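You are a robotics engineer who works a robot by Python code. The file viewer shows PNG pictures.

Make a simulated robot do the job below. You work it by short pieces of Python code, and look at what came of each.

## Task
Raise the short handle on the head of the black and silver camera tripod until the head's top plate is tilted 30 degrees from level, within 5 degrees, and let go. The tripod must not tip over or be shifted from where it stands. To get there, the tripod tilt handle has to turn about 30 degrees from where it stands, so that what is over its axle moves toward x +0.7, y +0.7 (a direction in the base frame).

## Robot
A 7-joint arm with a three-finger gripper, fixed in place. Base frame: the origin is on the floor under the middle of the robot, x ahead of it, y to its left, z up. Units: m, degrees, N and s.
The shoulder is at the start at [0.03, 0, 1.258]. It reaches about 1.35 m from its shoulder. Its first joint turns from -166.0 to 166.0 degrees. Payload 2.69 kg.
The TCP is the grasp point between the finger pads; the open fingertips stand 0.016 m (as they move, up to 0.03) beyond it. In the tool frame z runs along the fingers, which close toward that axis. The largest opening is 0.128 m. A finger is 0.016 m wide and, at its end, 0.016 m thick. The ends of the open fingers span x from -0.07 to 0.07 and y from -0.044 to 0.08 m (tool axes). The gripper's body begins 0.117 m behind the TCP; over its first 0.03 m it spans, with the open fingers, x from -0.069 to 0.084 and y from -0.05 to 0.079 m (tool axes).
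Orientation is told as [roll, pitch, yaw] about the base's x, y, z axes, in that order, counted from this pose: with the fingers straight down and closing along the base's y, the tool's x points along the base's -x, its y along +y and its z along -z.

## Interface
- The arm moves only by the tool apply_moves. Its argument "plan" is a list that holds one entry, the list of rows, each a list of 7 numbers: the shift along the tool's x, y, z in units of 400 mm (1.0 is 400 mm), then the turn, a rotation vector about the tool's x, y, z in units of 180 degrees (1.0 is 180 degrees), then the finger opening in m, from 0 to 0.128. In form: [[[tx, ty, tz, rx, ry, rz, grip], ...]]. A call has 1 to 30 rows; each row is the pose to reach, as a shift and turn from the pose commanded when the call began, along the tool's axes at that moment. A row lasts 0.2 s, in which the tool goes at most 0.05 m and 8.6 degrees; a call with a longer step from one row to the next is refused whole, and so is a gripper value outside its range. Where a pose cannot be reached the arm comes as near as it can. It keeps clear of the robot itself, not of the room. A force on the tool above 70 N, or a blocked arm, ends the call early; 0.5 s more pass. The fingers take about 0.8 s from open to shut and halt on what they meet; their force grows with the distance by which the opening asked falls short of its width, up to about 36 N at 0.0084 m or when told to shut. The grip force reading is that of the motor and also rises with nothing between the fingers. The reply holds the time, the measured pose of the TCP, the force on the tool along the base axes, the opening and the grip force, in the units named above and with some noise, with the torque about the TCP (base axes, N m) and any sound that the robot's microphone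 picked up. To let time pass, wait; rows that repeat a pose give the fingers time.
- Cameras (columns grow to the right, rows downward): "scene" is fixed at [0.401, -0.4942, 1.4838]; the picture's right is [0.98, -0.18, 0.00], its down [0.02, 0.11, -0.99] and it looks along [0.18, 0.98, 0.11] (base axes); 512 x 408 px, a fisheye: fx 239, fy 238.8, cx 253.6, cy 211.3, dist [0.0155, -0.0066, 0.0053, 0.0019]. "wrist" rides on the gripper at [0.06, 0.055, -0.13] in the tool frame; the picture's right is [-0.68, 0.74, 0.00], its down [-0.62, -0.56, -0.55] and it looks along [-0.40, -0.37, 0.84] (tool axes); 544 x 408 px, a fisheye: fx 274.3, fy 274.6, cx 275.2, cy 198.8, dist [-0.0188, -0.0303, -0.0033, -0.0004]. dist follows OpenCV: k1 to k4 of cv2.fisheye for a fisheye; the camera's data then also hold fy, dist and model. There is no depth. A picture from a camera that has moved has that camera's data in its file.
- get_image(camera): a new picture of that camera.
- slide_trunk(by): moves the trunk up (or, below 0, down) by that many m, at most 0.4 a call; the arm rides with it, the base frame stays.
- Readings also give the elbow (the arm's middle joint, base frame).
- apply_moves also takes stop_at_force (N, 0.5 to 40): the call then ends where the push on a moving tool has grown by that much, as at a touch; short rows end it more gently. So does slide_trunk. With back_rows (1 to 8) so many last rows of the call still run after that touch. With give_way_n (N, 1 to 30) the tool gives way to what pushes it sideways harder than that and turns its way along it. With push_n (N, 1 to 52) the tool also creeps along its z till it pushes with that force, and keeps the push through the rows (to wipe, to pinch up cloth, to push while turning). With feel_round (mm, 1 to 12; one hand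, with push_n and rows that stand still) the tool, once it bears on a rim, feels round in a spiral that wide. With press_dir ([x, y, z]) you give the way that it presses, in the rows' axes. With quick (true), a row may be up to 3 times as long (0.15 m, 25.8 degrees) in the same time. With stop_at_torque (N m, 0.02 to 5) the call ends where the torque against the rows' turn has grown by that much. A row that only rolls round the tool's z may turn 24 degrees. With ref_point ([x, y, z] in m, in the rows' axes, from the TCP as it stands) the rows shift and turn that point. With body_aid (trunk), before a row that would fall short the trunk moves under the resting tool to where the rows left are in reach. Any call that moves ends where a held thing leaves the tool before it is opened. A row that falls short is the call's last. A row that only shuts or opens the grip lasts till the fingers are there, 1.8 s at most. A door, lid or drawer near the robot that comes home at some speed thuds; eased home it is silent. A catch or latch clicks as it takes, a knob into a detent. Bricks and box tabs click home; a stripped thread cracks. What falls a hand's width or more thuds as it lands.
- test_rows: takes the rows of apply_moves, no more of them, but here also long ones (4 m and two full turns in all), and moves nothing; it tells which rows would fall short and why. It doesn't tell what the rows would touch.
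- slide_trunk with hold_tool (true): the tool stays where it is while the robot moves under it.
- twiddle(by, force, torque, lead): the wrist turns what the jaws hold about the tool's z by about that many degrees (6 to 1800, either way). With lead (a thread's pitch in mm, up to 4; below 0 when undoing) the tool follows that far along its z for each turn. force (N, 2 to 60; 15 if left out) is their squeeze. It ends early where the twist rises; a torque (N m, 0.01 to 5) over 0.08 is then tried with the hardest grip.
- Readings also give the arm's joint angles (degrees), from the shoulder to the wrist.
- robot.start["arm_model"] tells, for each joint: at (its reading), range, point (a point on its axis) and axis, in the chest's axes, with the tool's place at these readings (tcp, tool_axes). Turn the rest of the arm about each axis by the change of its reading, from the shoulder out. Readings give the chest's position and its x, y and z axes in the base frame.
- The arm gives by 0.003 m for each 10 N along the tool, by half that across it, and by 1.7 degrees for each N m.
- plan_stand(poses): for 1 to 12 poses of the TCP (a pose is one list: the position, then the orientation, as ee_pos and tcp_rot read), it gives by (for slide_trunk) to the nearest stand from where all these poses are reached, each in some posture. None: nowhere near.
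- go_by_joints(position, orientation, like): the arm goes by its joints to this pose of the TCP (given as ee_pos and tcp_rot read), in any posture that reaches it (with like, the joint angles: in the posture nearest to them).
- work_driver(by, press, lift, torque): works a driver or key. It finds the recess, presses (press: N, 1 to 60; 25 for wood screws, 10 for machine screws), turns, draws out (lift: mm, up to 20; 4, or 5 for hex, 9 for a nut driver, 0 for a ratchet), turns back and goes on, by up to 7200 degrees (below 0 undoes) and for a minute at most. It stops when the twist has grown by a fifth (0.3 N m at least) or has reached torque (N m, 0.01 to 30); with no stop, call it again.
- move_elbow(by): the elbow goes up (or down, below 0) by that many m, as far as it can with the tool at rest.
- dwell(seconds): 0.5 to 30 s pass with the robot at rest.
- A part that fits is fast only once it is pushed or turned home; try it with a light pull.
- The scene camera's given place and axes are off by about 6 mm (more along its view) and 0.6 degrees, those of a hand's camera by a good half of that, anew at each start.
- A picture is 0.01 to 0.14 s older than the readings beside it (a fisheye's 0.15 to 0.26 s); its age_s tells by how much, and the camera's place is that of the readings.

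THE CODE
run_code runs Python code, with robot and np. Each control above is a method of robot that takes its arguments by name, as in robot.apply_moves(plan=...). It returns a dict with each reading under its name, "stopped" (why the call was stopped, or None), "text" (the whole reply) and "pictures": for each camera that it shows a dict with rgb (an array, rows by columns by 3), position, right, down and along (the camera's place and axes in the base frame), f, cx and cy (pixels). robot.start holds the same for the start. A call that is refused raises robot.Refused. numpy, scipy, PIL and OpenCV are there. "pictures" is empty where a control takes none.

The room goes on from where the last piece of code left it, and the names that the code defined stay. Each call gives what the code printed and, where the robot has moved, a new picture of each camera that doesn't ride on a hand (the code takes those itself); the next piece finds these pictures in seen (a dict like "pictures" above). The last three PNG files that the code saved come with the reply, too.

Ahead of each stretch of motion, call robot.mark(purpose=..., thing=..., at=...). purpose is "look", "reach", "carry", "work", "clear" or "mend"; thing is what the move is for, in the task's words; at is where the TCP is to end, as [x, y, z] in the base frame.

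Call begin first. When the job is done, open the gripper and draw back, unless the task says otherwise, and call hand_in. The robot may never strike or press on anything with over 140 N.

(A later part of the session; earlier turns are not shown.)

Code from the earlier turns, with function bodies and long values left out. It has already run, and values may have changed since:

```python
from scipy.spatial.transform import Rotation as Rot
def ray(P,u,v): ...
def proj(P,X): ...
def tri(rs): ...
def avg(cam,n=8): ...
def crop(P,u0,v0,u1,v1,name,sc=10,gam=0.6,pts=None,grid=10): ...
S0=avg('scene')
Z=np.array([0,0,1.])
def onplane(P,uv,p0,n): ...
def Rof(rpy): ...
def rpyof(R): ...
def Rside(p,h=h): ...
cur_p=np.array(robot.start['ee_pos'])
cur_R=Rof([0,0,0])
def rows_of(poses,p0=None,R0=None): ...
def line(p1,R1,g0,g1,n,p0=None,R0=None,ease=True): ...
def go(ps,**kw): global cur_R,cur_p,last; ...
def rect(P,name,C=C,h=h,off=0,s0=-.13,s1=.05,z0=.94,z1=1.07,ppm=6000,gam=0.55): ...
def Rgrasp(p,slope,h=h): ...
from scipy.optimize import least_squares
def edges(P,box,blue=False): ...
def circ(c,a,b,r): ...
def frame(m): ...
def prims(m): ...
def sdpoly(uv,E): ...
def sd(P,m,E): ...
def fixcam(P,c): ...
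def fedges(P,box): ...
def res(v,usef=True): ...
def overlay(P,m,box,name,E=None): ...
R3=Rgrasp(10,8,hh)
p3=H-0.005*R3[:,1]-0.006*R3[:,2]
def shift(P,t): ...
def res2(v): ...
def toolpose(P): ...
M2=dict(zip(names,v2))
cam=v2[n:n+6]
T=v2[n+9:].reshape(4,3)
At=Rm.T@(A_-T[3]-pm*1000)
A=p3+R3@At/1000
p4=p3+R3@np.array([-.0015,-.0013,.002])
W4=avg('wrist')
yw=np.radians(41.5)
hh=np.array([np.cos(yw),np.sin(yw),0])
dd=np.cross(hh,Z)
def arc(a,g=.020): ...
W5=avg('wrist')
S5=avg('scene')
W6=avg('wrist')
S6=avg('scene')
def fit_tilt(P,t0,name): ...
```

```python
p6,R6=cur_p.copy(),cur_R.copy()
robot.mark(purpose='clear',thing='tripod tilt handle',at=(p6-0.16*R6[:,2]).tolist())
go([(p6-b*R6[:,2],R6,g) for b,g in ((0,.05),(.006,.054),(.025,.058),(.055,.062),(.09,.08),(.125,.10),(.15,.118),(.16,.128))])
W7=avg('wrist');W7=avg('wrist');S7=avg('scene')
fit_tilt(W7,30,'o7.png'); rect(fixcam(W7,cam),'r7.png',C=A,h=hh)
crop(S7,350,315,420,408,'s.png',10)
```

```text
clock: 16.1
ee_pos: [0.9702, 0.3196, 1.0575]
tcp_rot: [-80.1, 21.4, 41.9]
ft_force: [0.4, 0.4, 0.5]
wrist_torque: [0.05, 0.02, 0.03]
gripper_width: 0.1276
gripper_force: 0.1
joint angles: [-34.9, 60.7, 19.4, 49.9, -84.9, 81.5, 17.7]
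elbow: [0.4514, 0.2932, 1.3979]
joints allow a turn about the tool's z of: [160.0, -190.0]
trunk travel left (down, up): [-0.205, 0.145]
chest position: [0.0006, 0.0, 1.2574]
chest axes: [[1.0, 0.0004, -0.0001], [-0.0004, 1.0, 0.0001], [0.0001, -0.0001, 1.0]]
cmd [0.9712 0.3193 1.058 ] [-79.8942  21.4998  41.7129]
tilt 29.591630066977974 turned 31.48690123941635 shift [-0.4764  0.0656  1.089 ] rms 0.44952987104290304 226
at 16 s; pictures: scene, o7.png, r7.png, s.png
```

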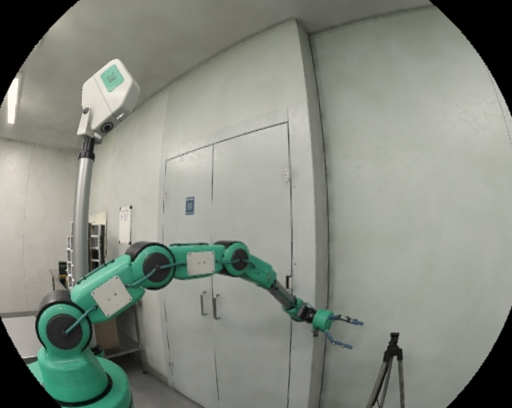

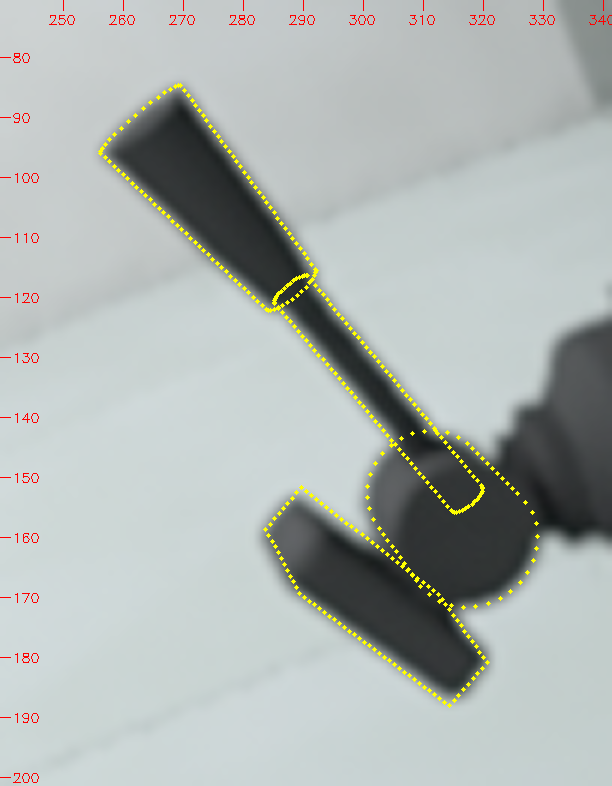

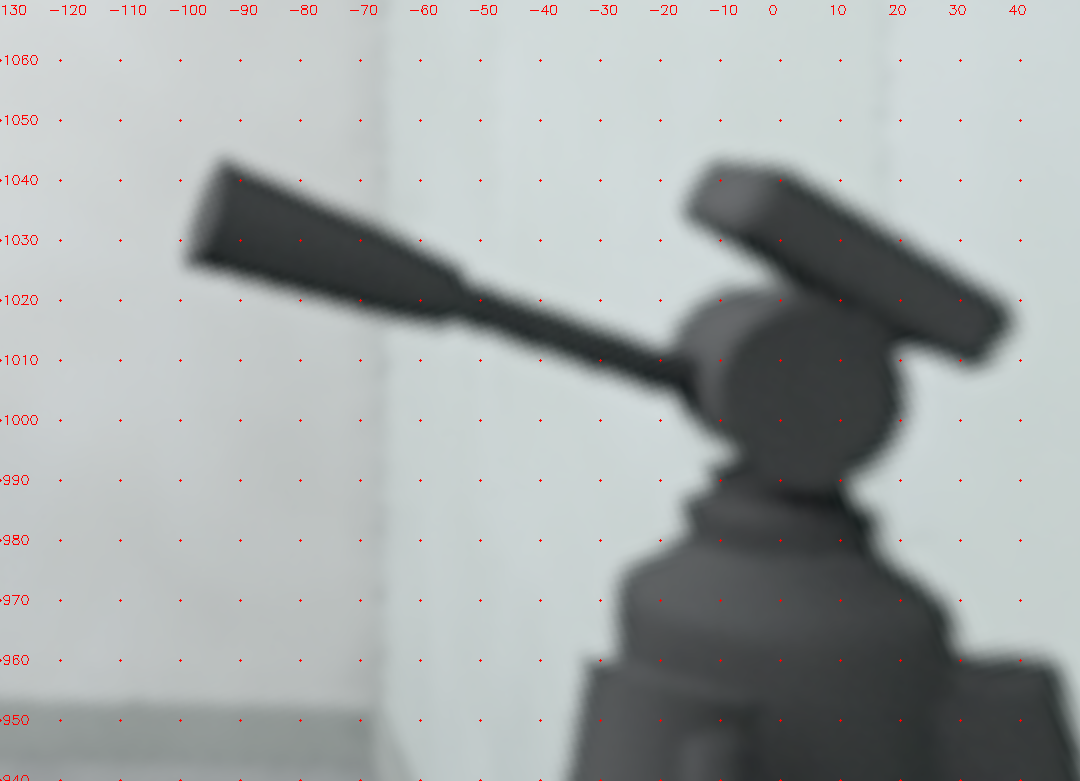

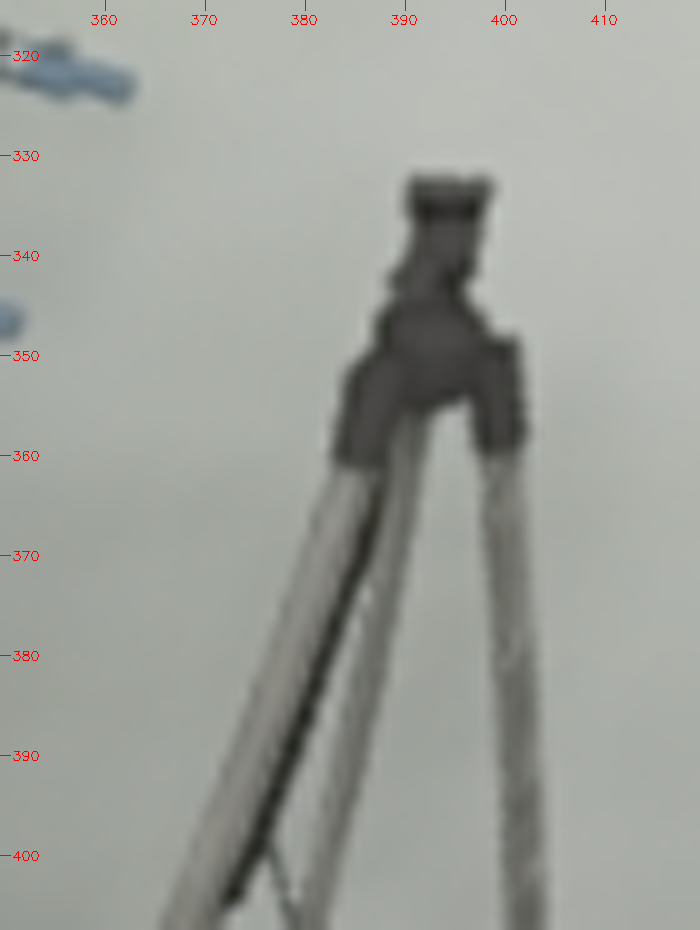

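Request:
hand_in()

```text
Handed in.
```

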